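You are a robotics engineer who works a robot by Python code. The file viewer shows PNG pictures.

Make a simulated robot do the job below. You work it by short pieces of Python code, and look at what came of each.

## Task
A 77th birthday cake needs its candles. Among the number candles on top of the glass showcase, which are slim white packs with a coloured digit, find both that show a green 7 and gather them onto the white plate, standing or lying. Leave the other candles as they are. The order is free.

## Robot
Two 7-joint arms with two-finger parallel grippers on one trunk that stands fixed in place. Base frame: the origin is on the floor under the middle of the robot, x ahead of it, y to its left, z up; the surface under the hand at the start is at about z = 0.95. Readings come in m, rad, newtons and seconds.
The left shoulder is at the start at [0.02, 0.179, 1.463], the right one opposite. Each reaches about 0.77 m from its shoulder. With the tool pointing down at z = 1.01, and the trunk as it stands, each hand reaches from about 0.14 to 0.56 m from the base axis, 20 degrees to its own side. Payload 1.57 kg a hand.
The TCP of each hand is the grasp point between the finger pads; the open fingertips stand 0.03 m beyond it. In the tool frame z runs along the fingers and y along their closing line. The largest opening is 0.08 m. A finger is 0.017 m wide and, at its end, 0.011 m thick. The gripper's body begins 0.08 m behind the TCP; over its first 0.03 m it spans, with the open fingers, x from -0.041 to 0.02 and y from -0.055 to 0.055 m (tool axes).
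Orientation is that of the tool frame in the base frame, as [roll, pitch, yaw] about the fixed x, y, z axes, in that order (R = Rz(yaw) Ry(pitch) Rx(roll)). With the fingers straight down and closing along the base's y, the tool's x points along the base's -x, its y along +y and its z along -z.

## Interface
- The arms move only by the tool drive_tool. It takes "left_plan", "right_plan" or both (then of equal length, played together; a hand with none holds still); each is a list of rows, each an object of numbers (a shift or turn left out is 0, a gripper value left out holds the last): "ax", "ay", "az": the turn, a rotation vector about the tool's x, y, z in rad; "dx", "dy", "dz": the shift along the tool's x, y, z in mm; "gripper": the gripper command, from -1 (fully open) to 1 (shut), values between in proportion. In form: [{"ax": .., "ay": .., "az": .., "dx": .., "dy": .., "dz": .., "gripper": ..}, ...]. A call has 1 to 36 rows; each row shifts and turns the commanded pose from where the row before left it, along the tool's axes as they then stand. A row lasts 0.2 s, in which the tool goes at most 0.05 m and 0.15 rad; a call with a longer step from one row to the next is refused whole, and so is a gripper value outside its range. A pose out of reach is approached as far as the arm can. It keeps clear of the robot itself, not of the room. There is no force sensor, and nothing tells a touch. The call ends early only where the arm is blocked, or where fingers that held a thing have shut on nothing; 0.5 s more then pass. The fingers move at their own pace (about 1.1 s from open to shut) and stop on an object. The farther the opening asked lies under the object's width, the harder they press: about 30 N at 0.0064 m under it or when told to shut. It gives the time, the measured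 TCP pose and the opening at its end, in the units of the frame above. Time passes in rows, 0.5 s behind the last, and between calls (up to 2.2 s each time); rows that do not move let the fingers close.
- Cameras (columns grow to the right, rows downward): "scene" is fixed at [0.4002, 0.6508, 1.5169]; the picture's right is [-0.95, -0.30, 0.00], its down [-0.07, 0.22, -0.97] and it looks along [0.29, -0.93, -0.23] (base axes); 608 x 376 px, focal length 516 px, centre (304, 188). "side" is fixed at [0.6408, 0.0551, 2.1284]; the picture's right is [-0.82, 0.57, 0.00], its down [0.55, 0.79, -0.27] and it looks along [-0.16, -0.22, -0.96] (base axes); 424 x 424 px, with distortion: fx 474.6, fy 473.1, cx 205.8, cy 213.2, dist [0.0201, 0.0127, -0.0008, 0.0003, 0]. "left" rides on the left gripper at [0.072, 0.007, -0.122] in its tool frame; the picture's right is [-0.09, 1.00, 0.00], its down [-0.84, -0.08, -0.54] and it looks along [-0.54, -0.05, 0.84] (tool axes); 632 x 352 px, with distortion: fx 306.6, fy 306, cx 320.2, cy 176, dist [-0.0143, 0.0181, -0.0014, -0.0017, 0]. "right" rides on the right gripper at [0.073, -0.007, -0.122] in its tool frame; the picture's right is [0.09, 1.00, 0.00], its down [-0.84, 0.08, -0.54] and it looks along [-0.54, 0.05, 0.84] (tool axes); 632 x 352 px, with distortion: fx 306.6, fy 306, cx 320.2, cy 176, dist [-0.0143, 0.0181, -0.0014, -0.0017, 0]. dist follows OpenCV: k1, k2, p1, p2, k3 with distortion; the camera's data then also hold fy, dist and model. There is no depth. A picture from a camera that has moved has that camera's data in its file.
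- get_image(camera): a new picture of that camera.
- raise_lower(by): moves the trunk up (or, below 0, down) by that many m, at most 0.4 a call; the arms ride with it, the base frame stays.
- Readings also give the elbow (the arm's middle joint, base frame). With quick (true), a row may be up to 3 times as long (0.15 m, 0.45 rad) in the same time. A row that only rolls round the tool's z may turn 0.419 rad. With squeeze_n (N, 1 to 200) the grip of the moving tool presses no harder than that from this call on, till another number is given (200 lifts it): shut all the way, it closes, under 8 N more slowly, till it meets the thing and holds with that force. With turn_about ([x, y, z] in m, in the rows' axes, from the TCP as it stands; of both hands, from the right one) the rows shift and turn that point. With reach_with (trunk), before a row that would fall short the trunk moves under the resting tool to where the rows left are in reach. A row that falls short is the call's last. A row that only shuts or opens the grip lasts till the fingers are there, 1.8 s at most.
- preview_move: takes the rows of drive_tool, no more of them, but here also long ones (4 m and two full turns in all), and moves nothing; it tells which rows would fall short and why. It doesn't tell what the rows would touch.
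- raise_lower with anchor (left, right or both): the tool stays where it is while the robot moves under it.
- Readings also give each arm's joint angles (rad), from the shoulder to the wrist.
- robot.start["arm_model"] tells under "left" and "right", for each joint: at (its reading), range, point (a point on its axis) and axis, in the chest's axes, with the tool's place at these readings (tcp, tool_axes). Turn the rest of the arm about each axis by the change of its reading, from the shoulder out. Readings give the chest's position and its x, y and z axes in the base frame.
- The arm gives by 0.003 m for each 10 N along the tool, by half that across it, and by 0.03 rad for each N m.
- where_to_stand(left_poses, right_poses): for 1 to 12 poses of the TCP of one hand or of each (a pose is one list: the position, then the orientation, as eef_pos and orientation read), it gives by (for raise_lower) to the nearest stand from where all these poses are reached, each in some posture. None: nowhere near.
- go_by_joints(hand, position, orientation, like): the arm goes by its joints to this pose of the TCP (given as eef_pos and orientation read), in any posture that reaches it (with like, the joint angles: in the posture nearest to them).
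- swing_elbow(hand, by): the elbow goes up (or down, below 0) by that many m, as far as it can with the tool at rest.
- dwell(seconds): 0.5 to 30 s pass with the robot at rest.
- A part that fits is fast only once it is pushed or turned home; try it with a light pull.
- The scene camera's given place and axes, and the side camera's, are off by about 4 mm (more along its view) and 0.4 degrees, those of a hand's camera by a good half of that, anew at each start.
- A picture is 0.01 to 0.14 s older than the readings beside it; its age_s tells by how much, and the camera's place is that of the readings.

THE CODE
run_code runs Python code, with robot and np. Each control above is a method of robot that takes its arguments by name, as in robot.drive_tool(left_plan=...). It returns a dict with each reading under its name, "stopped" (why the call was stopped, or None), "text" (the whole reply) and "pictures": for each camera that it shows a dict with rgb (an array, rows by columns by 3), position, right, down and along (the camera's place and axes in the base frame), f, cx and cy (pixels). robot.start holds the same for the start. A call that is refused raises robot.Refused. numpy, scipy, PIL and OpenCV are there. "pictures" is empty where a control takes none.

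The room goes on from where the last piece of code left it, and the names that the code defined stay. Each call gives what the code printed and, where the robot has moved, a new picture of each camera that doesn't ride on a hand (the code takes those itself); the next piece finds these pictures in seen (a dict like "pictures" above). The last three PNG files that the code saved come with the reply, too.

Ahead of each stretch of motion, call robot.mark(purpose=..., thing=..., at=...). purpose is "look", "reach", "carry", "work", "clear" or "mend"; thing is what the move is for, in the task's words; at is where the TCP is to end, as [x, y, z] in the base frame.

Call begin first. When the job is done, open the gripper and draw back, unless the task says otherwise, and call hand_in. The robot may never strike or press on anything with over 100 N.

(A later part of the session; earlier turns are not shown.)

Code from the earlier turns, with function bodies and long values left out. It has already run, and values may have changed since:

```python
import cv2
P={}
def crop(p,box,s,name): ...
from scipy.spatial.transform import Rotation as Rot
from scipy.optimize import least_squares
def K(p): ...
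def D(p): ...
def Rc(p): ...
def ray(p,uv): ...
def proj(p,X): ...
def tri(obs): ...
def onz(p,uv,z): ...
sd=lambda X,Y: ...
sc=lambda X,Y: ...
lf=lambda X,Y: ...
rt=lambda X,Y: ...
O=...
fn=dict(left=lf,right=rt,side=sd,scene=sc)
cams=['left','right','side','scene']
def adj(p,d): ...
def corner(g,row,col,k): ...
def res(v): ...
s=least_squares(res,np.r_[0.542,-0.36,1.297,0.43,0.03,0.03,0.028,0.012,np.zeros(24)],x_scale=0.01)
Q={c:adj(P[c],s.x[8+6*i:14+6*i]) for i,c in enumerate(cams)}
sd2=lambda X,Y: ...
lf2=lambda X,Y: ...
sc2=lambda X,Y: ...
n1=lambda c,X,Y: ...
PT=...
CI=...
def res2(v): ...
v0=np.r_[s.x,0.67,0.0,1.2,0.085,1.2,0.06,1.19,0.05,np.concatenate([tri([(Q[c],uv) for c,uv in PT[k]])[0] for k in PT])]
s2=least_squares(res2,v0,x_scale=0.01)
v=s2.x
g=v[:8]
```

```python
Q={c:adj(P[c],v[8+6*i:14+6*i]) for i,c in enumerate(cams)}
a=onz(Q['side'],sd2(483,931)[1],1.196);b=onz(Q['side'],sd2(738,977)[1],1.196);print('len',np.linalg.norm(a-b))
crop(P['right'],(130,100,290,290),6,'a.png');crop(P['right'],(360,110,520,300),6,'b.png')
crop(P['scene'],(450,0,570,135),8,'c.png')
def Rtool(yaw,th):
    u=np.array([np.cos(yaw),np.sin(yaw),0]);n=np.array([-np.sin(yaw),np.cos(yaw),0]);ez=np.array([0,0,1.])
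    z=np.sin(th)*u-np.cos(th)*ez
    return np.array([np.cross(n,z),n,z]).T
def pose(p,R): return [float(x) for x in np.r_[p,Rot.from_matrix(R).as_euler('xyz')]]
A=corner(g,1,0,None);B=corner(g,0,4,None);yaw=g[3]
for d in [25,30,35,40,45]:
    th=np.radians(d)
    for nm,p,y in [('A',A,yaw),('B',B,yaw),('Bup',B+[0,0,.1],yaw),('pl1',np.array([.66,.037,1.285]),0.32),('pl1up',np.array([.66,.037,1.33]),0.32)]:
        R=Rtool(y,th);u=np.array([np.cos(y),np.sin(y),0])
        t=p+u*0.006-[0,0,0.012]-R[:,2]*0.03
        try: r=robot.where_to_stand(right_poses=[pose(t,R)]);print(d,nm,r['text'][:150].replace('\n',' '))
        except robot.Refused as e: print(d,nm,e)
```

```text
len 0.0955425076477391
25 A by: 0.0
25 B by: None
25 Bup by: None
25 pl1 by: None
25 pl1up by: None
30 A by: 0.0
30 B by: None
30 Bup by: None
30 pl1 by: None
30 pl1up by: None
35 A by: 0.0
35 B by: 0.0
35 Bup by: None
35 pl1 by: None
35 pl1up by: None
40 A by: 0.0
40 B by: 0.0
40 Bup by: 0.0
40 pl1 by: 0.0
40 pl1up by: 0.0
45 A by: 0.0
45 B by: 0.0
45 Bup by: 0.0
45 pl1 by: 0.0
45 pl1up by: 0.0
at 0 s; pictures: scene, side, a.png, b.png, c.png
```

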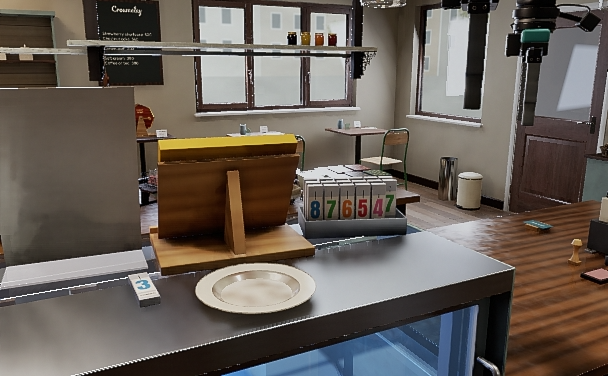

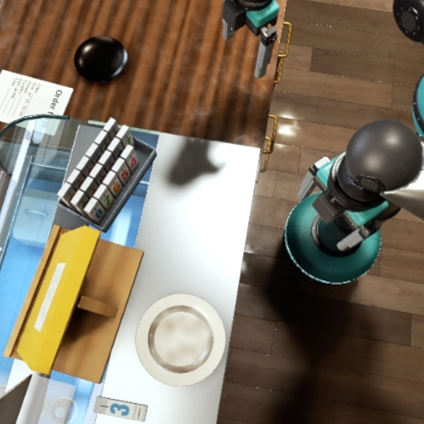

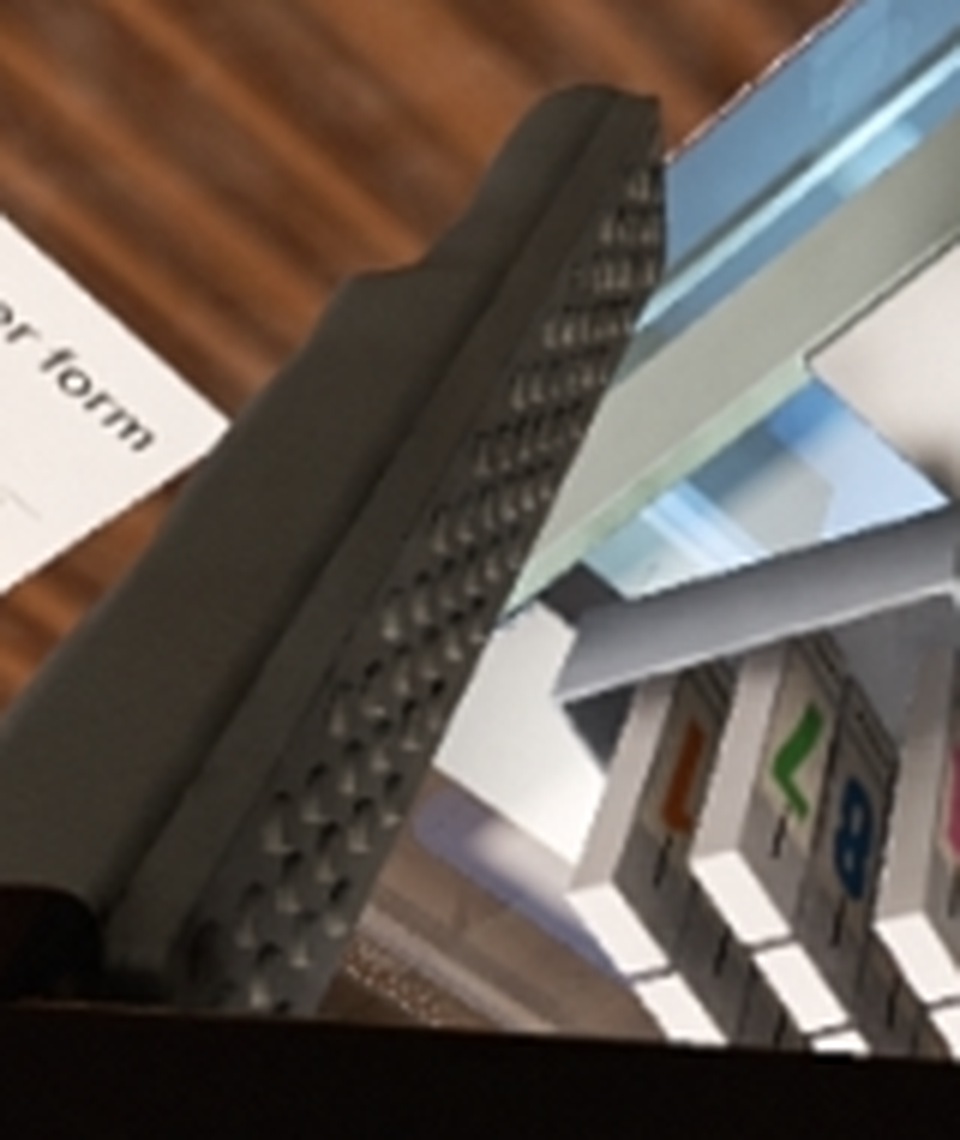

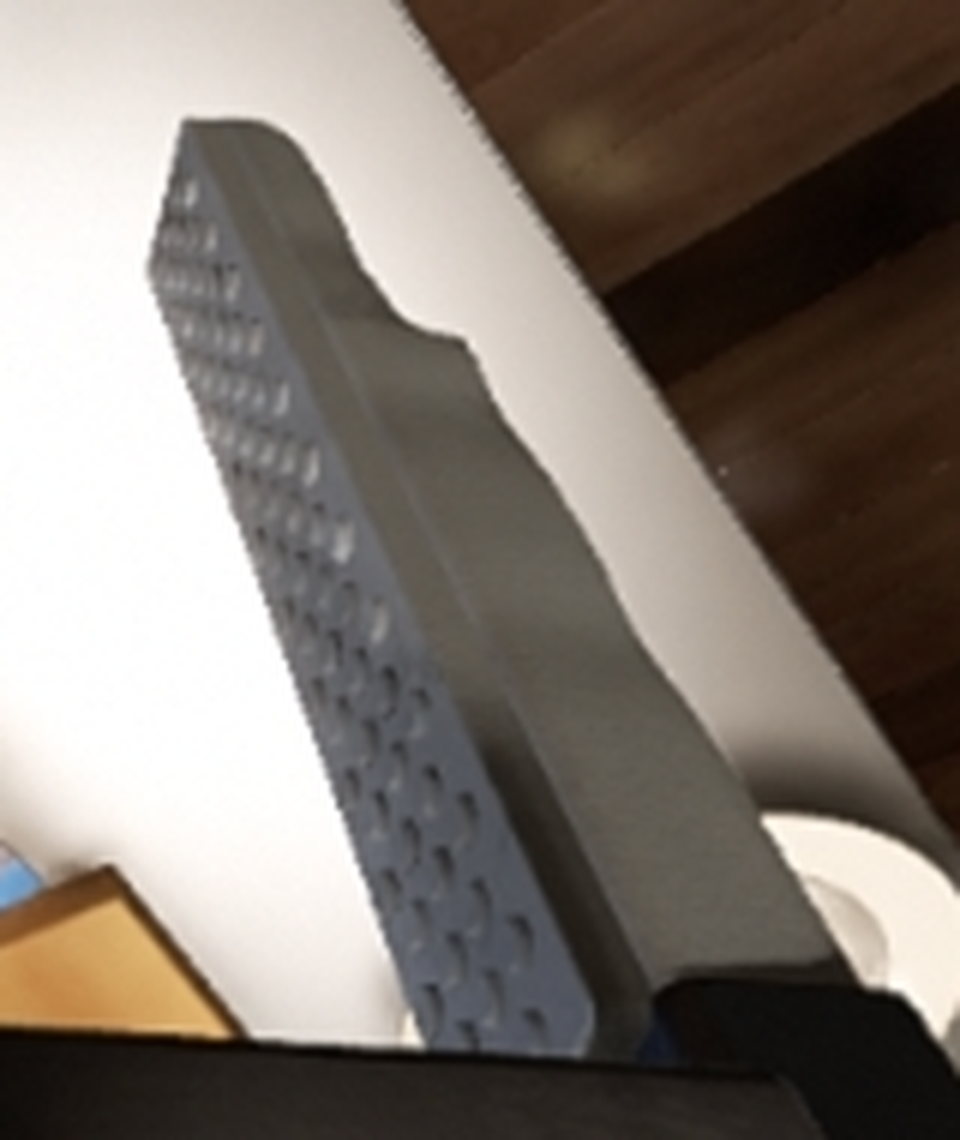

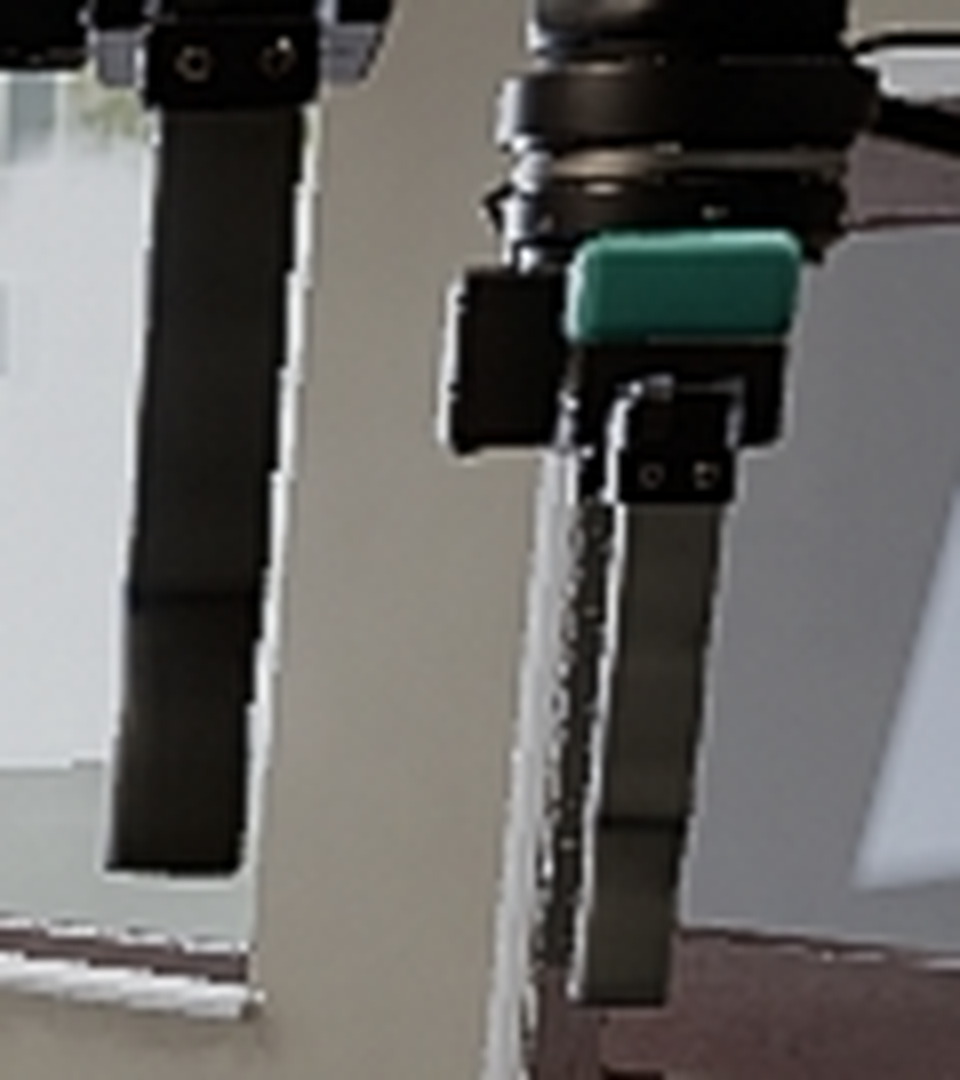

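```python
from scipy.interpolate import CubicSpline, BSpline
from scipy.spatial.transform import Slerp
st=robot.start
def meas(r,h='right'): return np.array(r[h+'_eef_pos']),Rot.from_euler('xyz',r[h+'_orientation']).as_matrix()
r0=robot.get_image(camera='right');print(r0.keys())
p0,R0=meas(st)
def toolhit(p,uv,pt,Rt,ax,val):
    o,d=ray(p,uv);o=Rt.T@(o-pt);d=Rt.T@d;return (o+d*(val-o[ax])/d[ax])*1000
print('cam in tool',R0.T@(P['right']['position']-p0))
for X,Y in[(658,98),(665,268)]:print(toolhit(P['right'],(130+X/6,100+Y/6),p0,R0,1,-.0401))
for X,Y in[(185,120),(147,268)]:print(toolhit(P['right'],(360+X/6,110+Y/6),p0,R0,1,.0401))
for X,Y in[(185,120),(305,155),(360,265),(410,325),(465,342)]:print('R',toolhit(P['right'],(360+X/6,110+Y/6),p0,R0,0,.008))
for X,Y in[(658,98),(535,108),(465,215),(415,262),(355,275)]:print('L',toolhit(P['right'],(130+X/6,100+Y/6),p0,R0,0,.008))
cmd={'right':meas(st),'left':meas(st,'left')}
def curve(ctrl,Ra,Rb,n,r0=0,r1=1):
    ctrl=np.array(ctrl);k=min(3,len(ctrl)-1)
    kn=np.r_[np.zeros(k),np.linspace(0,1,len(ctrl)-k+1),np.ones(k)]
    pts=BSpline(kn,ctrl,k)(np.linspace(0,1,600));L=np.r_[0,np.cumsum(np.linalg.norm(np.diff(pts,axis=0),axis=1))]
    sl=Slerp([0,1],Rot.from_matrix([Ra,Rb]));out=[]
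    for i in range(1,n+1):
        t=i/n;s_=t*t*(3-2*t)
        q=np.clip((s_-r0)/(r1-r0),0,1)
        if r0>0 or r1<1:q=q*q*(3-2*q)
        out.append((np.array([np.interp(s_*L[-1],L,pts[:,j]) for j in range(3)]),sl(q).as_matrix()))
    return out
def rows(start,poses,grip=None):
    p,R=start;o=[]
    for i,(q,S) in enumerate(poses):
        d=R.T@(q-p)*1000;a=Rot.from_matrix(R.T@S).as_rotvec()
        row=dict(zip(['dx','dy','dz','ax','ay','az'],map(float,np.r_[d,a])))
        if grip is not None: row['gripper']=float(grip[i] if np.ndim(grip) else grip)
        o.append(row);p,R=q,S
    return o
TH=np.radians(41);Rg=Rtool(yaw,TH);U=np.array([np.cos(yaw),np.sin(yaw),0]);N=Rg[:,1];EZ=np.array([0,0,1.])
gA=A+U*0.006-EZ*0.013-Rg[:,2]*0.03
preA=gA-Rg[:,2]*0.045
pr=curve([p0,preA-Rg[:,2]*0.08,preA],R0,Rg,12)
pl=curve([cmd['left'][0],[0.35,0.22,1.495]],cmd['left'][1],cmd['left'][1],12)
rr=rows(cmd['right'],pr,np.minimum(np.linspace(-0.8,0.9,12),0.5));rl=rows(cmd['left'],pl)
print(robot.preview_move(right_plan=rr,left_plan=rl)['text'])
gB=B+U*0.007-EZ*0.011-Rg[:,2]*0.03
Rp=Rtool(0.32,TH);PC=np.array([0.6748,0.0178,1.1906])
Up=np.array([np.cos(.32),np.sin(.32),0]);Np=Rp[:,1]
t1=PC-Up*0.008+Np*0.021+EZ*0.095+Up*0.006-EZ*0.013-Rp[:,2]*0.03
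print(robot.preview_move(right_plan=rows(cmd['right'],[(preA,Rg),(gA,Rg),(gA+EZ*.11,Rg),(gB+EZ*.11,Rg),(gB,Rg),(gB+EZ*.11,Rg),(np.array([.56,-.15,1.39]),Rg),(t1+EZ*.05,Rp),(t1,Rp)]),left_plan=rows(cmd['left'],[pl[-1]]*9))['text'])
```

```text
dict_keys(['stopped', 'text', 'taken', 'pictures'])
cam in tool [ 0.0716 -0.0055 -0.1227]
[ 10.5306 -40.1     21.7545]
[ -4.9625 -40.1     21.0991]
[ 4.9764 40.1    34.3321]
[-11.2875  40.1     35.3607]
R [ 8.     38.03   27.2038]
R [ 8.     47.5395 21.8906]
R [ 8.     46.841   1.9986]
R [ 8.     48.0965 -6.9324]
R [ 8.     51.6217 -8.8064]
L [  8.     -41.5347  27.742 ]
L [  8.     -50.8227  23.3279]
L [  8.     -50.2765   2.4957]
L [  8.     -51.3448  -5.4758]
L [  8.     -54.6066  -8.0929]
right hand would fall short: row 7, 8, 9, 10, 11 (row 7: joint 7 at its end (1 is at the shoulder); short by 0.026 m and 0.087 rad; another posture of the arm reaches the last pose; with reach_with the robot looks for a place from which the rows are in reach)
right hand would fall short: row 1, 2, 3, 4, 5, 6, 7, 8, 9 (row 1: joint 7 at its end (1 is at the shoulder); short by 0.097 m and 0.332 rad; another posture of the arm reaches the last pose; with reach_with the robot looks for a place from which the rows are in reach)
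at 0 s; pictures: scene, side
```

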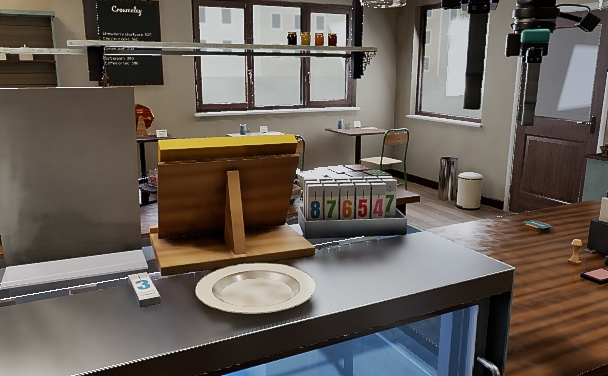

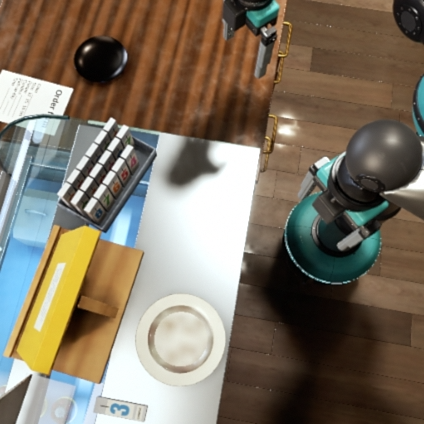

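```python
def Rz(a): return Rot.from_rotvec([0,0,a]).as_matrix()
def prof(n,a=0.25):
    t=np.linspace(0,1,1001);vv=np.minimum(1,np.minimum(t,1-t)/a);s_=np.cumsum(vv);s_/=s_[-1]
    return np.interp(np.arange(1,n+1)/n,t,s_)
def path(ctrl,Rf,n,a=0.3):
    ctrl=np.array(ctrl);k=min(3,len(ctrl)-1)
    kn=np.r_[np.zeros(k),np.linspace(0,1,len(ctrl)-k+1),np.ones(k)]
    pts=BSpline(kn,ctrl,k)(np.linspace(0,1,600));L=np.r_[0,np.cumsum(np.linalg.norm(np.diff(pts,axis=0),axis=1))]
    return [(np.array([np.interp(s_*L[-1],L,pts[:,j]) for j in range(3)]),Rf(s_) if callable(Rf) else Rf) for s_ in prof(n,a)]
F=Rz(np.pi);Rg=Rtool(yaw,TH)@F;Rp=Rtool(.32,TH)@F
am=st['arm_model']
cmd={h:(np.array(am[h]['tcp'])+[0,0,1.463],np.array(am[h]['tool_axes']).T) for h in['left','right']}
cmd={h:(p,Rot.from_matrix(R).as_matrix()) for h,(p,R) in cmd.items()}
pr=path([cmd['right'][0],preA-Rg[:,2]*0.08,preA],lambda s_:Rtool(yaw,TH*s_)@Rz(yaw+(np.pi-yaw)*s_),23,0.17)
pl=path([cmd['left'][0],[0.35,0.22,1.495]],cmd['left'][1],23)
rr=rows(cmd['right'],pr,np.minimum(np.linspace(-0.9,1.0,23),0.48));rl=rows(cmd['left'],pl)
print(max(np.linalg.norm([r['ax'],r['ay'],r['az']]) for r in rr))
print(robot.preview_move(right_plan=rr,left_plan=rl)['text'])
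print(robot.preview_move(right_plan=rows(cmd['right'],[pr[7],pr[14],(preA,Rg),(gA,Rg),(gA+EZ*.11,Rg),(gB+EZ*.11,Rg),(gB,Rg),(gB+EZ*.11,Rg),(np.array([.56,-.15,1.39]),Rg),(t1+EZ*.05,Rp),(t1,Rp)]),left_plan=rows(cmd['left'],[pl[-1]]*11))['text'])
print(preA,gA,gB,t1)
```

```text
0.14644795985139988
every row is in reach
right hand would fall short: row 10, 11 (row 10: joint 1, 2 at its end (1 is at the shoulder); short by 0.133 m and 0.07 rad; another posture of the arm reaches the last pose; with reach_with the robot looks for a place from which the rows are in reach)
[ 0.5082 -0.3857  1.3262] [ 0.5349 -0.3731  1.2922] [ 0.6356 -0.2926  1.2942] [0.6476 0.0309 1.2952]
at 0 s; pictures: scene, side
```

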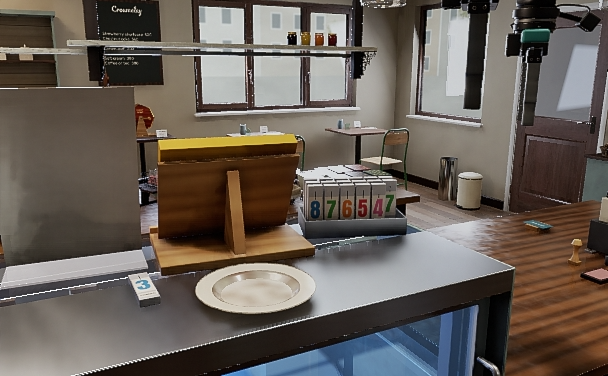

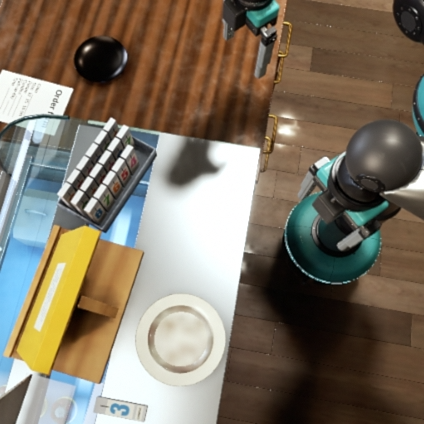

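```python
def fk(q,h='right'):
    m=am[h];R=np.eye(3);t=np.zeros(3);pts=[]
    for i in range(7):
        a=np.array(m['axis'][i]);a=a/np.linalg.norm(a);c=np.array(m['point'][i])
        pts.append(R@c+t+[0,0,1.463])
        Ri=Rot.from_rotvec(a*(q[i]-m['at'][i])).as_matrix()
        t=t+R@(c-Ri@c);R=R@Ri
    return R@np.array(m['tcp'])+t+[0,0,1.463],R@np.array(m['tool_axes']).T,np.array(pts)
rg=np.array(am['right']['range']);q0=np.array(am['right']['at'])
def ik(p,R,qs,w=0.003):
    def f(q):
        a,S,_=fk(q);return np.r_[a-p,0.3*Rot.from_matrix(R.T@S).as_rotvec(),w*(q-qs)]
    s_=least_squares(f,np.clip(qs,rg[:,0]+.03,rg[:,1]-.03),bounds=(rg[:,0]+.02,rg[:,1]-.02));return s_.x,np.linalg.norm(s_.fun[:6])
hiA=gA-Rg[:,2]*0.12
for nm,Fl in[('flip',np.eye(3)),('unflip',F)]:
  for j3 in[0.4,0.8,1.2,1.6]:
    qs=np.array([1.2,0.6,j3,1.2,-j3,1.0,0 if nm=='flip' else -2.8])
    print(nm,j3)
    for k,(p,R) in enumerate([(hiA,Rg),(gA,Rg),(gB,Rg),(t1,Rp)]):
        qs,e=ik(p,R@Fl,qs);print('  ',qs.round(2),round(e,4),fk(qs)[2][3].round(2))
        if k==0:
            tr=np.array([fk(q0+(qs-q0)*s_)[0] for s_ in np.linspace(0,1,6)]);print('   path',tr.round(2).tolist())
```

```text
flip 0.4
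   [ 0.75  1.3  -0.26  1.58 -1.56  1.39 -0.32] 0.0 [ 0.1  -0.46  1.42]
   path [[0.31, -0.3, 1.45], [0.33, -0.35, 1.45], [0.35, -0.39, 1.44], [0.38, -0.42, 1.42], [0.42, -0.42, 1.4], [0.46, -0.41, 1.38]]
   [ 0.8   1.03 -0.42  1.4  -1.78  1.25 -0.37] 0.0 [ 0.15 -0.42  1.37]
   [ 1.14  0.65 -0.61  0.99 -2.    1.23 -0.39] 0.0001 [ 0.25 -0.34  1.38]
   [ 1.24  0.02 -0.86  0.95 -2.54  1.22  0.38] 0.0001 [ 0.3  -0.16  1.39]
flip 0.8
   [ 0.68  1.16 -0.05  1.58 -1.7   1.54 -0.32] 0.0 [ 0.12 -0.45  1.39]
   path [[0.31, -0.3, 1.45], [0.33, -0.36, 1.45], [0.35, -0.4, 1.44], [0.38, -0.42, 1.42], [0.42, -0.43, 1.4], [0.46, -0.41, 1.38]]
   [ 0.74  0.93 -0.23  1.4  -1.9   1.36 -0.4 ] 0.0 [ 0.16 -0.41  1.35]
   [ 1.1   0.59 -0.44  0.99 -2.13  1.3  -0.43] 0.0001 [ 0.25 -0.33  1.37]
   [ 1.19 -0.03 -0.71  0.95 -2.66  1.26  0.31] 0.0001 [ 0.3  -0.15  1.38]
flip 1.2
   [ 0.69  1.01  0.1   1.58 -1.85  1.7  -0.36] 0.0 [ 0.14 -0.43  1.36]
   path [[0.31, -0.3, 1.45], [0.33, -0.36, 1.45], [0.35, -0.41, 1.44], [0.38, -0.43, 1.42], [0.41, -0.43, 1.4], [0.46, -0.41, 1.38]]
   [ 0.71  0.82 -0.07  1.4  -2.03  1.48 -0.45] 0.0 [ 0.17 -0.39  1.33]
   [ 1.07  0.52 -0.29  0.99 -2.25  1.36 -0.48] 0.0001 [ 0.26 -0.32  1.36]
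   [ 1.15 -0.09 -0.58  0.95 -2.77  1.29  0.24] 0.0001 [ 0.29 -0.14  1.37]
flip 1.6
   [ 0.74  0.86  0.24  1.58 -2.02  1.85 -0.42] 0.0001 [ 0.17 -0.4   1.34]
   path [[0.31, -0.3, 1.45], [0.33, -0.37, 1.46], [0.35, -0.42, 1.45], [0.37, -0.44, 1.43], [0.41, -0.44, 1.4], [0.46, -0.41, 1.38]]
   [ 0.71  0.69  0.09  1.4  -2.18  1.59 -0.52] 0.0 [ 0.19 -0.37  1.31]
   [ 1.05  0.45 -0.13  0.99 -2.38  1.42 -0.53] 0.0001 [ 0.26 -0.3   1.36]
   [ 1.13 -0.12 -0.5   0.95 -2.84  1.3   0.19] 0.0001 [ 0.29 -0.13  1.36]
unflip 0.4
   [ 2.59  1.46 -2.42  1.89 -1.59  0.99 -2.98] 0.0727 [ 0.06 -0.47  1.49]
   path [[0.31, -0.3, 1.45], [0.3, -0.39, 1.43], [0.32, -0.42, 1.39], [0.36, -0.41, 1.35], [0.42, -0.37, 1.35], [0.46, -0.36, 1.38]]
   [ 2.21  1.19 -2.47  1.69 -1.57  0.52 -2.98] 0.0556 [ 0.13 -0.44  1.52]
   [ 1.76  0.89 -1.95  1.33 -1.57  0.64 -2.98] 0.0496 [ 0.22 -0.39  1.49]
   [ 1.72  0.1  -1.95  0.95 -1.67  0.76 -2.45] 0.0001 [ 0.31 -0.18  1.5 ]
unflip 0.8
   [ 2.54  1.47 -2.36  1.89 -1.59  1.   -2.98] 0.0728 [ 0.06 -0.47  1.49]
   path [[0.31, -0.3, 1.45], [0.3, -0.39, 1.44], [0.32, -0.42, 1.39], [0.36, -0.41, 1.36], [0.42, -0.38, 1.35], [0.46, -0.36, 1.38]]
   [ 2.2   1.19 -2.47  1.69 -1.57  0.52 -2.98] 0.0556 [ 0.13 -0.44  1.52]
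   [ 1.76  0.89 -1.95  1.33 -1.57  0.64 -2.98] 0.0496 [ 0.22 -0.39  1.49]
   [ 1.72  0.1  -1.95  0.95 -1.67  0.76 -2.45] 0.0001 [ 0.31 -0.18  1.5 ]
unflip 1.2
   [-0.34  1.71  0.48  1.89 -1.57  0.94 -2.98] 0.0727 [ 0.06 -0.47  1.5 ]
   path [[0.31, -0.3, 1.45], [0.35, -0.31, 1.43], [0.38, -0.32, 1.41], [0.41, -0.34, 1.4], [0.44, -0.35, 1.39], [0.46, -0.37, 1.38]]
   [-0.93  1.95  0.67  1.69 -1.57  0.52 -2.98] 0.0556 [ 0.13 -0.44  1.52]
   [-1.13  2.34  0.76  1.37 -1.35  0.44 -2.98] 0.0529 [ 0.22 -0.37  1.54]
   [-1.13  2.55  1.    1.7  -1.9   0.57 -2.11] 0.1363 [ 0.26 -0.32  1.56]
unflip 1.6
   [ 2.38  1.48 -2.19  1.89 -1.61  1.02 -2.98] 0.0729 [ 0.07 -0.47  1.49]
   path [[0.31, -0.3, 1.45], [0.31, -0.39, 1.44], [0.32, -0.42, 1.4], [0.36, -0.41, 1.36], [0.41, -0.38, 1.36], [0.46, -0.36, 1.38]]
   [ 2.2   1.19 -2.47  1.69 -1.57  0.52 -2.98] 0.0556 [ 0.13 -0.44  1.52]
   [ 1.76  0.89 -1.95  1.33 -1.57  0.64 -2.98] 0.0496 [ 0.22 -0.39  1.49]
   [ 1.72  0.1  -1.95  0.95 -1.67  0.76 -2.45] 0.0001 [ 0.31 -0.18  1.5 ]
at 0 s; pictures: none, as the robot has not moved
```

```python
robot.mark(purpose='reach',thing='green 7 candle at the end of the middle row',at=[float(x) for x in gA])
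ps=pose(hiA,Rg)
r=robot.go_by_joints(hand='right',position=ps[:3],orientation=ps[3:],like=[0.8,1.3,-0.3,1.58,-1.56,1.39,-0.32])
print(r['text'])
def snap(name='a.png',s=2):
    p=robot.get_image(camera='right')['pictures']['right']
    crop(p,(0,0,632,352),s,name);return p
H1=snap();r1=r
print(hiA,ps)
```

```text
t: 3.2
left_eef_pos: [0.4018, 0.0089, 1.4947]
left_orientation: [-3.141, 0.0, -3.139]
left_gripper_width: 0.0802
left_joint angles: [2.145, 0.253, -1.585, 1.285, -1.061, 1.841, -2.04]
left_elbow: [0.2647, 0.2243, 1.6199]
right_eef_pos: [0.4651, -0.407, 1.3821]
right_orientation: [-3.14, -0.712, 0.439]
right_gripper_width: 0.0802
right_joint angles: [0.775, 1.309, -0.3, 1.571, -1.548, 1.381, -0.318]
right_elbow: [0.0978, -0.4608, 1.4215]
trunk travel left (down, up): [-0.516, 0.054]
chest position: [0.0004, -0.0005, 1.4635]
chest axes: [[1.0, 0.0, -0.0001], [0.0, 1.0, 0.0], [0.0001, 0.0, 1.0]]
[ 0.4636 -0.4066  1.3828] [0.46363258472159125, -0.40656119365647503, 1.3827894110779944, 3.141592653589793, -0.7155849933176754, 0.4388745753866141]
at 3 s; pictures: scene, side, a.png
```

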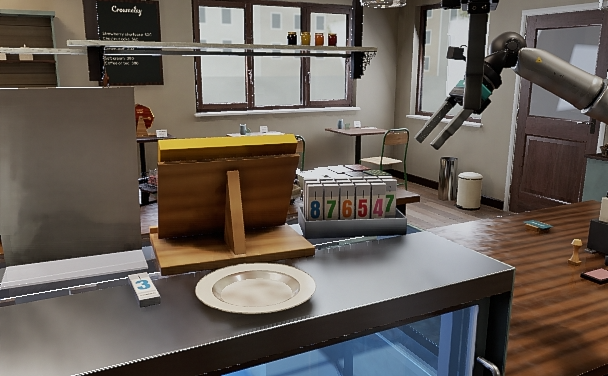

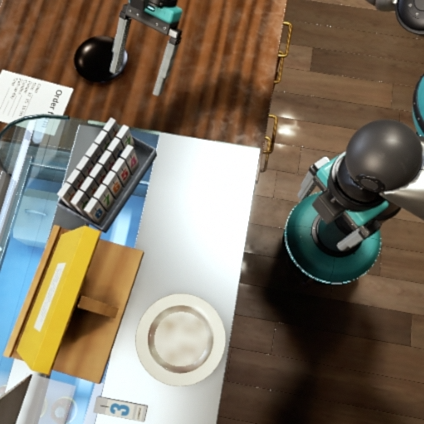

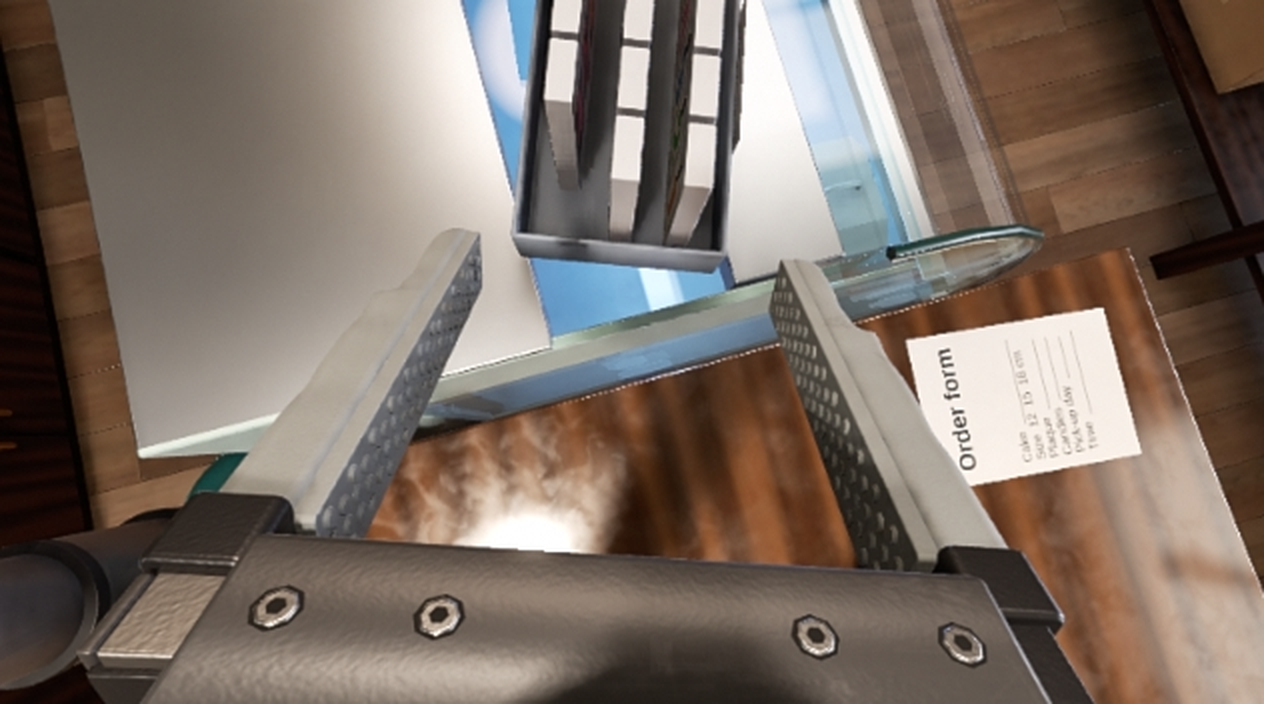

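```python
p1,R1=meas(r1)
print(R1.T@(H1['position']-p1),R1.T@Rc(H1),R0.T@Rc(P['right']))
print(fk(r1['right_joint angles'])[0])
crop(H1,(250,0,390,140),8,'a.png')
for rc in[(1,0),(1,1),(2,0),(0,1)]:
    print(rc,((proj(H1,np.array([corner(g,*rc,k) for k in range(4)]))-[250,0])*8).round().tolist())
cmd['right']=(hiA,Rg)
print(robot.preview_move(right_plan=rows(cmd['right'],[(preA,Rg),(gA,Rg),(gA+EZ*.11,Rg),(gB+EZ*.11,Rg),(gB,Rg),(gB+EZ*.11,Rg),(np.array([.56,-.15,1.39]),Rg),(t1+EZ*.05,Rp),(t1,Rp)]),left_plan=rows(cmd['left'],[pl[-1]]*9))['text'])
```

```text
[ 0.0736 -0.0081 -0.1229] [[ 0.0918 -0.8362 -0.5408]
 [ 0.9958  0.0766  0.0505]
 [-0.0008 -0.5432  0.8396]] [[ 0.0929 -0.8374 -0.5387]
 [ 0.9957  0.0785  0.0499]
 [ 0.0005 -0.541   0.8411]]
[ 0.4637 -0.4064  1.3827]
(1, 0) [[503.0, 749.0], [523.0, 494.0], [613.0, 759.0], [631.0, 505.0]]
(1, 1) [[525.0, 467.0], [544.0, 221.0], [632.0, 478.0], [649.0, 232.0]]
(2, 0) [[793.0, 775.0], [808.0, 522.0], [901.0, 785.0], [914.0, 532.0]]
(0, 1) [[237.0, 439.0], [260.0, 192.0], [346.0, 450.0], [367.0, 203.0]]
every row is in reach
at 3 s; pictures: scene, side, a.png
```

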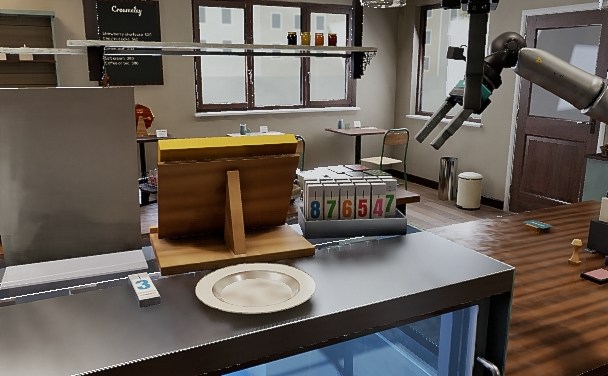

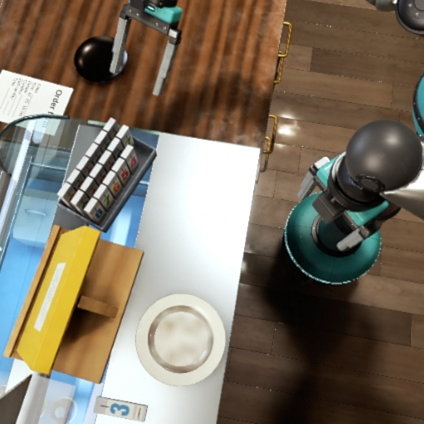

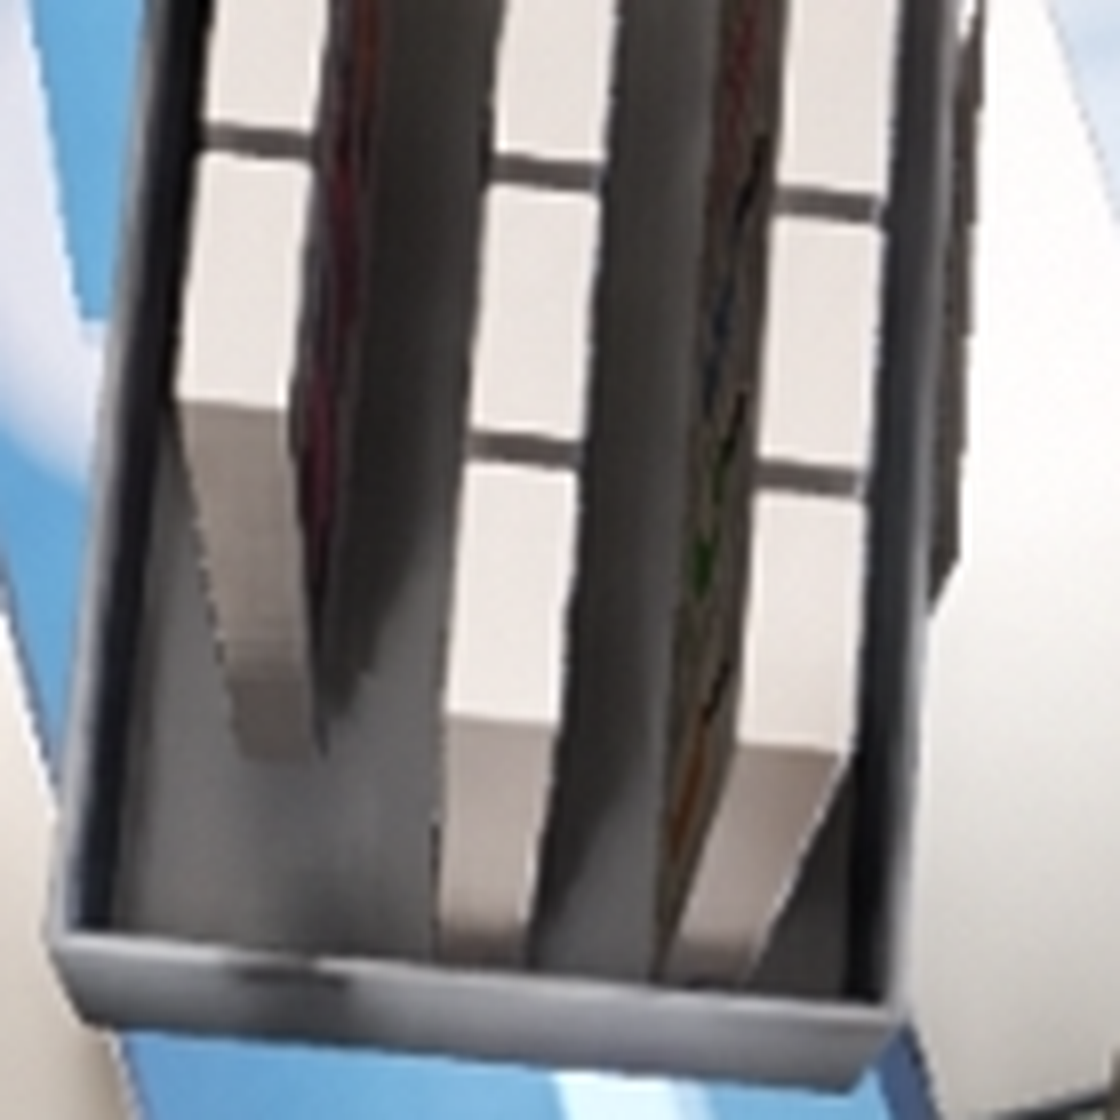

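```python
for p,q in[(P['right'],st['right_joint angles']),(H1,r1['right_joint angles'])]:
    a,S,_=fk(q);print(S.T@(p['position']-a),(S.T@Rc(p)).T.ravel())
Cn=np.array([0.0727,-0.0067,-0.1222]);Mn=Rot.from_matrix(np.array([[0.0923,0.9957,0],[-0.8372,0.0776,-0.5413],[-0.539,0.05,0.8408]]).T).as_matrix()
def handcam(T,m):
    p,R=T;M=R@Rot.from_rotvec(m[3:]).as_matrix()@Mn
    q=dict(H1);q['position']=p+R@(Cn+m[:3]);q['right'],q['down'],q['along']=M.T;return q
def uvs(org,s_,pts): return [None if p is None else np.array(org)+np.array(p)/s_ for p in pts]
HV=[(fk(st['right_joint angles'])[:2],[(row,col,uvs((205,170),8,pts)) for c,row,col,pts in O if c=='right']),
(fk(r1['right_joint angles'])[:2],[(1,0,uvs((250,0),8,[(445,715),(467,460),(556,725),(577,470)])),(1,1,uvs((250,0),8,[(470,430),(490,183),(580,440),(598,193)])),(2,0,uvs((250,0),8,[(740,742),(755,490),(850,752),(864,500)])),(2,1,uvs((250,0),8,[(758,458),(773,213),(865,468),(882,223)])),(0,1,uvs((250,0),8,[(177,398),(202,150),(287,408),(310,160)]))])]
FO=[((1,-1,.0401),(130+658/6,100+98/6)),((-1,-1,.0401),(130+665/6,100+268/6)),((1,1,.0401),(360+185/6,110+120/6)),((-1,1,.0401),(360+147/6,110+268/6))]
oc=['left','side','scene']
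def res3(v):
    g=v[:8];m=v[8:14];r=[]
    Q={c:adj(P[c],v[16+6*i:22+6*i]) for i,c in enumerate(oc)}
    for c,row,col,pts in O:
        if c=='right':continue
        for k,pt in enumerate(pts):
            if pt: r+=list((proj(Q[c],corner(g,row,col,k))[0]-fn[c](*pt)[1])/0.5)
    for i,c in enumerate(oc):
        s_=0.55 if i<1 else 1
        d=v[16+6*i:22+6*i]; r+=list(d[:3]/(0.004*s_))+list(d[3:]/(0.006*s_))
    r+=list(m[:3]/0.002)+list(m[3:]/0.004)
    for j,(T,ob) in enumerate(HV):
        e=v[34+6*j:40+6*j];r+=list(e[:3]/0.0005)+list(e[3:]/0.0015)
        c=handcam((T[0]+e[:3],T[1]@Rot.from_rotvec(e[3:]).as_matrix()),m)
        for row,col,pts in ob:
            for k,pt in enumerate(pts):
                if pt is not None:r+=list((proj(c,corner(g,row,col,k))[0]-pt)/0.5)
    c=handcam((np.zeros(3),np.eye(3)),m)
    for (sx,sy,w),uv in FO: r+=list((proj(c,np.array([sx*v[14],sy*w,v[15]]))[0]-uv)/0.7)
    r+=[(v[14]-.0082)/.0005,(v[15]-.029)/.002]
    return np.array(r)
def fit():
    s3=least_squares(res3,np.r_[g,np.zeros(6),.008,.029,np.zeros(18+6*len(HV))],x_scale=0.01);v=s3.x
    print('g',v[:8],'m',v[8:14],'fing',v[14:16],'rms',np.sqrt(np.mean(s3.fun**2)),s3.fun[-2-2*len(FO):].round(1));print(v[16:].reshape(-1,6))
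    return v
v3=fit()
```

```text
[ 0.0725 -0.0066 -0.1222] [ 0.0928  0.9957  0.0005 -0.8367  0.0784 -0.5421 -0.5398  0.05    0.8404]
[ 0.0738 -0.0069 -0.122 ] [ 0.0906  0.9959 -0.0015 -0.8374  0.0754 -0.5414 -0.539   0.0502  0.8407]
g [ 0.5453 -0.365   1.2861  0.4363  0.0309  0.0299  0.0278  0.0113] m [-0.0001  0.0024 -0.0002 -0.0028 -0.0029 -0.0007] fing [0.008  0.0288] rms 0.4928917724531355 [-0.1  0.3  0.3 -1.1 -0.1 -0.5  0.1  1.3 -0.4 -0.1]
[[-0.0008  0.0005  0.0014 -0.002  -0.0019 -0.0022]
 [ 0.0011 -0.0011 -0.002   0.001  -0.0008  0.0025]
 [ 0.001  -0.0011 -0.0033  0.007   0.0033  0.003 ]
 [-0.      0.      0.0002  0.0001 -0.0003 -0.0003]
 [ 0.0001 -0.     -0.0001 -0.0001 -0.0001 -0.    ]]
at 3 s; pictures: none, as the robot has not moved
```

```python
def update(v):
    global g,A,B,yaw,U,N,Rg,mnt,gA,gB
    g=v[:8];mnt=v[8:14];A=corner(g,1,0,None);B=corner(g,0,4,None);yaw=g[3]
    U=np.array([np.cos(yaw),np.sin(yaw),0]);N=np.cross(EZ,U);Rg=Rtool(yaw,TH)@F
    gA=A+U*0.006-EZ*0.014-Rg[:,2]*0.029;gB=B+U*0.007-EZ*0.011-Rg[:,2]*0.029
update(v3)
preA=gA-Rg[:,2]*0.04
pr=path([hiA,preA-Rg[:,2]*0.03,preA],Rg,8);pl=path([cmd['left'][0],[0.36,0.21,1.495]],cmd['left'][1],8)
robot.mark(purpose='reach',thing='green 7 candle at the end of the middle row',at=[float(x) for x in gA])
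r=robot.drive_tool(right_plan=rows(cmd['right'],pr,[-.6,-.2,.2,.48,.48,.48,.48,.48]),left_plan=rows(cmd['left'],pl))
cmd['right']=pr[-1];cmd['left']=pl[-1]
def rep(r):
    print('stopped',r['stopped'],'t',r['t'],'w',r['right_gripper_width'],'q',r['right_joint angles'],'chest',r['chest position'],'elbow',r['right_elbow'])
    p,R=cmd['right'];a,S=meas(r);b,T=fkr(r)
    print('cmd',p,'meas-cmd',(a-p)*1000,Rot.from_matrix(S@R.T).as_rotvec(),'fk-cmd',(b-p)*1000,Rot.from_matrix(T@R.T).as_rotvec())
def fkr(r):
    b,T,_=fk(r['right_joint angles']);dz=r['chest position'][2]-1.463
    return b+EZ*(dz if abs(dz)>0.002 else 0),T
rep(r);r2=r;H2=snap();crop(H2,(240,50,400,200),7,'b.png')
c=handcam(fkr(r),mnt)
for rc in[(1,0),(1,1),(2,0),(0,1)]:
    print(rc,((proj(c,np.array([corner(g,*rc,k) for k in range(4)]))-[240,50])*7).round().tolist())
```

```text
stopped None t 5.2 w 0.0212 q [0.794, 1.138, -0.4, 1.496, -1.707, 1.288, -0.316] chest [0.0002, -0.0006, 1.4632] elbow [0.1272, -0.4381, 1.3868]
cmd [ 0.5097 -0.3816  1.3242] meas-cmd [-0.3241  1.7042  0.2972] [ 0.0002  0.0007 -0.0029] fk-cmd [ 0.6932 -0.0491  0.5558] [-0.0009  0.0023 -0.0036]
(1, 0) [[450.0, 587.0], [473.0, 279.0], [581.0, 597.0], [601.0, 290.0]]
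(1, 1) [[475.0, 245.0], [497.0, -48.0], [603.0, 257.0], [622.0, -36.0]]
(2, 0) [[796.0, 615.0], [811.0, 309.0], [925.0, 625.0], [937.0, 320.0]]
(0, 1) [[132.0, 215.0], [161.0, -81.0], [262.0, 226.0], [288.0, -69.0]]
at 5 s; pictures: scene, side, a.png, b.png
```

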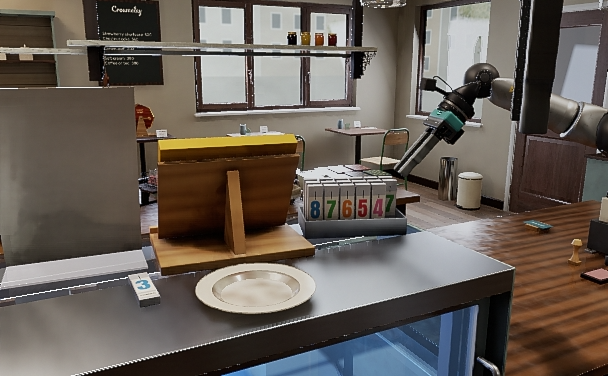

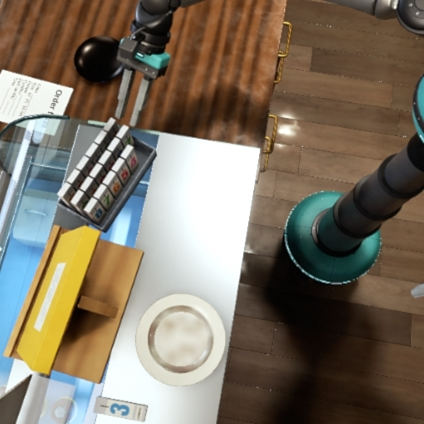

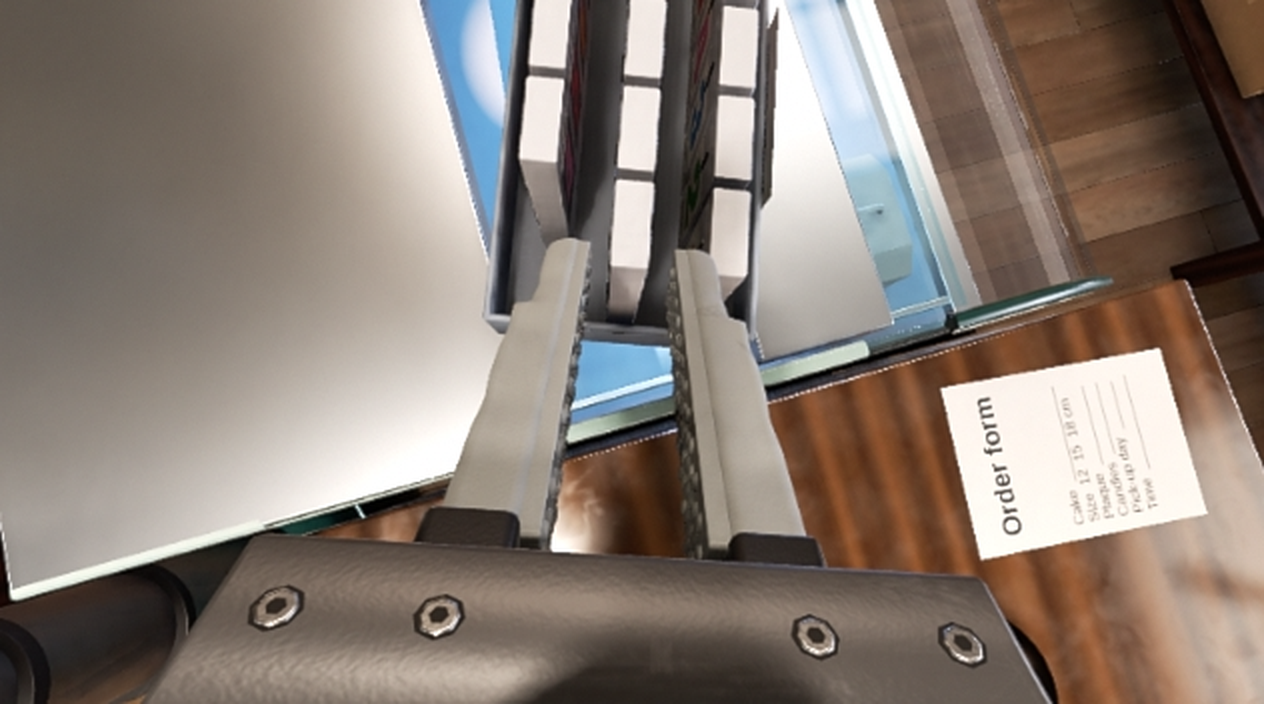

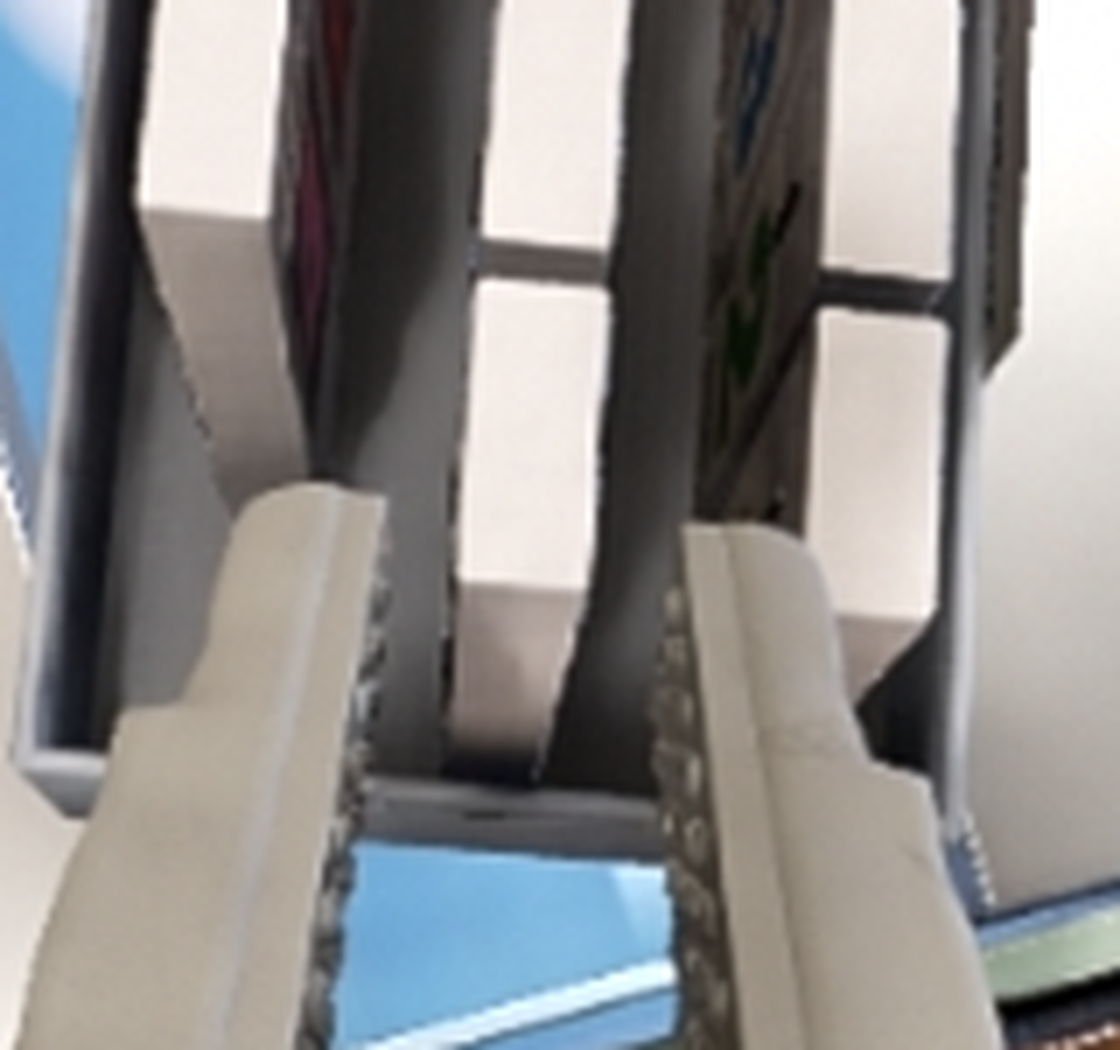

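```python
HV.append((fkr(r2),[(1,0,uvs((240,50),7,[(456,583),(478,277),(588,593),(609,289)])),(1,1,uvs((240,50),7,[(481,238),None,(610,250),None])),(2,0,uvs((240,50),7,[None,(818,308),(934,620),(947,320)])),(2,1,uvs((240,50),7,[(820,269),None,(948,280),None])),(0,1,uvs((240,50),7,[(137,208),None,(267,220),None]))]))
FO+=[((1,-1,.0106),(240+385/7,50+497/7)),((1,1,.0106),(240+683/7,50+522/7))]
v3=fit();update(v3)
c=handcam(cmd['right'],mnt)
Aloc=np.mean([onz(c,uv,g[2]) for uv in HV[-1][1][0][2]],axis=0);dn=(Aloc-A)@N;print('dn',dn,'du',(Aloc-A)@U)
tA=gA+N*dn;print('shift',cmd['right'][1].T@(tA-cmd['right'][0]))
assert abs((tA-cmd['right'][0])@N)<0.0015
robot.mark(purpose='reach',thing='green 7 candle at the end of the middle row',at=[float(x) for x in tA])
pr=path([cmd['right'][0],tA-Rg[:,2]*0.025,tA],Rg,6)
r=robot.drive_tool(right_plan=rows(cmd['right'],pr+[pr[-1]]*2,[.48]*7+[1]),squeeze_n=12);cmd['right']=pr[-1]
rep(r);r3=r;H3=snap();crop(H3,(240,50,400,200),7,'b.png')
```

```text
g [ 0.5453 -0.3652  1.2864  0.4361  0.0309  0.0299  0.0276  0.0113] m [-0.0003  0.0024  0.     -0.0026 -0.0031 -0.0003] fing [0.008  0.0286] rms 0.5064878402741197 [-0.3  0.   0.1 -1.1  0.2 -0.8  0.4  1.3  1.7  0.3 -1.9  0.2 -0.3 -0.2]
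[[-0.0008  0.0004  0.0016 -0.0021 -0.0021 -0.0023]
 [ 0.0011 -0.001  -0.0016  0.0007 -0.0008  0.0023]
 [ 0.001  -0.0011 -0.0032  0.0068  0.0032  0.0029]
 [-0.     -0.      0.0002  0.0002 -0.0004 -0.0001]
 [ 0.0003 -0.0001  0.     -0.0003  0.0001  0.    ]
 [-0.0003  0.0002 -0.0002  0.0002 -0.0001 -0.0001]]
dn 0.00018677283011146536 du -0.0005226383311343969
shift [0.0001 0.     0.0398]
stopped None t 7.8 w 0.0113 q [0.81, 1.049, -0.449, 1.421, -1.772, 1.241, -0.342] chest [0.0003, -0.0006, 1.4632] elbow [0.1506, -0.4259, 1.3731]
cmd [ 0.5334 -0.3706  1.2942] meas-cmd [-0.4234 -0.3307 -0.6412] [-0.0004  0.0038 -0.003 ] fk-cmd [-0.1426  0.5159  0.355 ] [-0.0006  0.0031 -0.002 ]
at 8 s; pictures: scene, side, a.png, b.png
```

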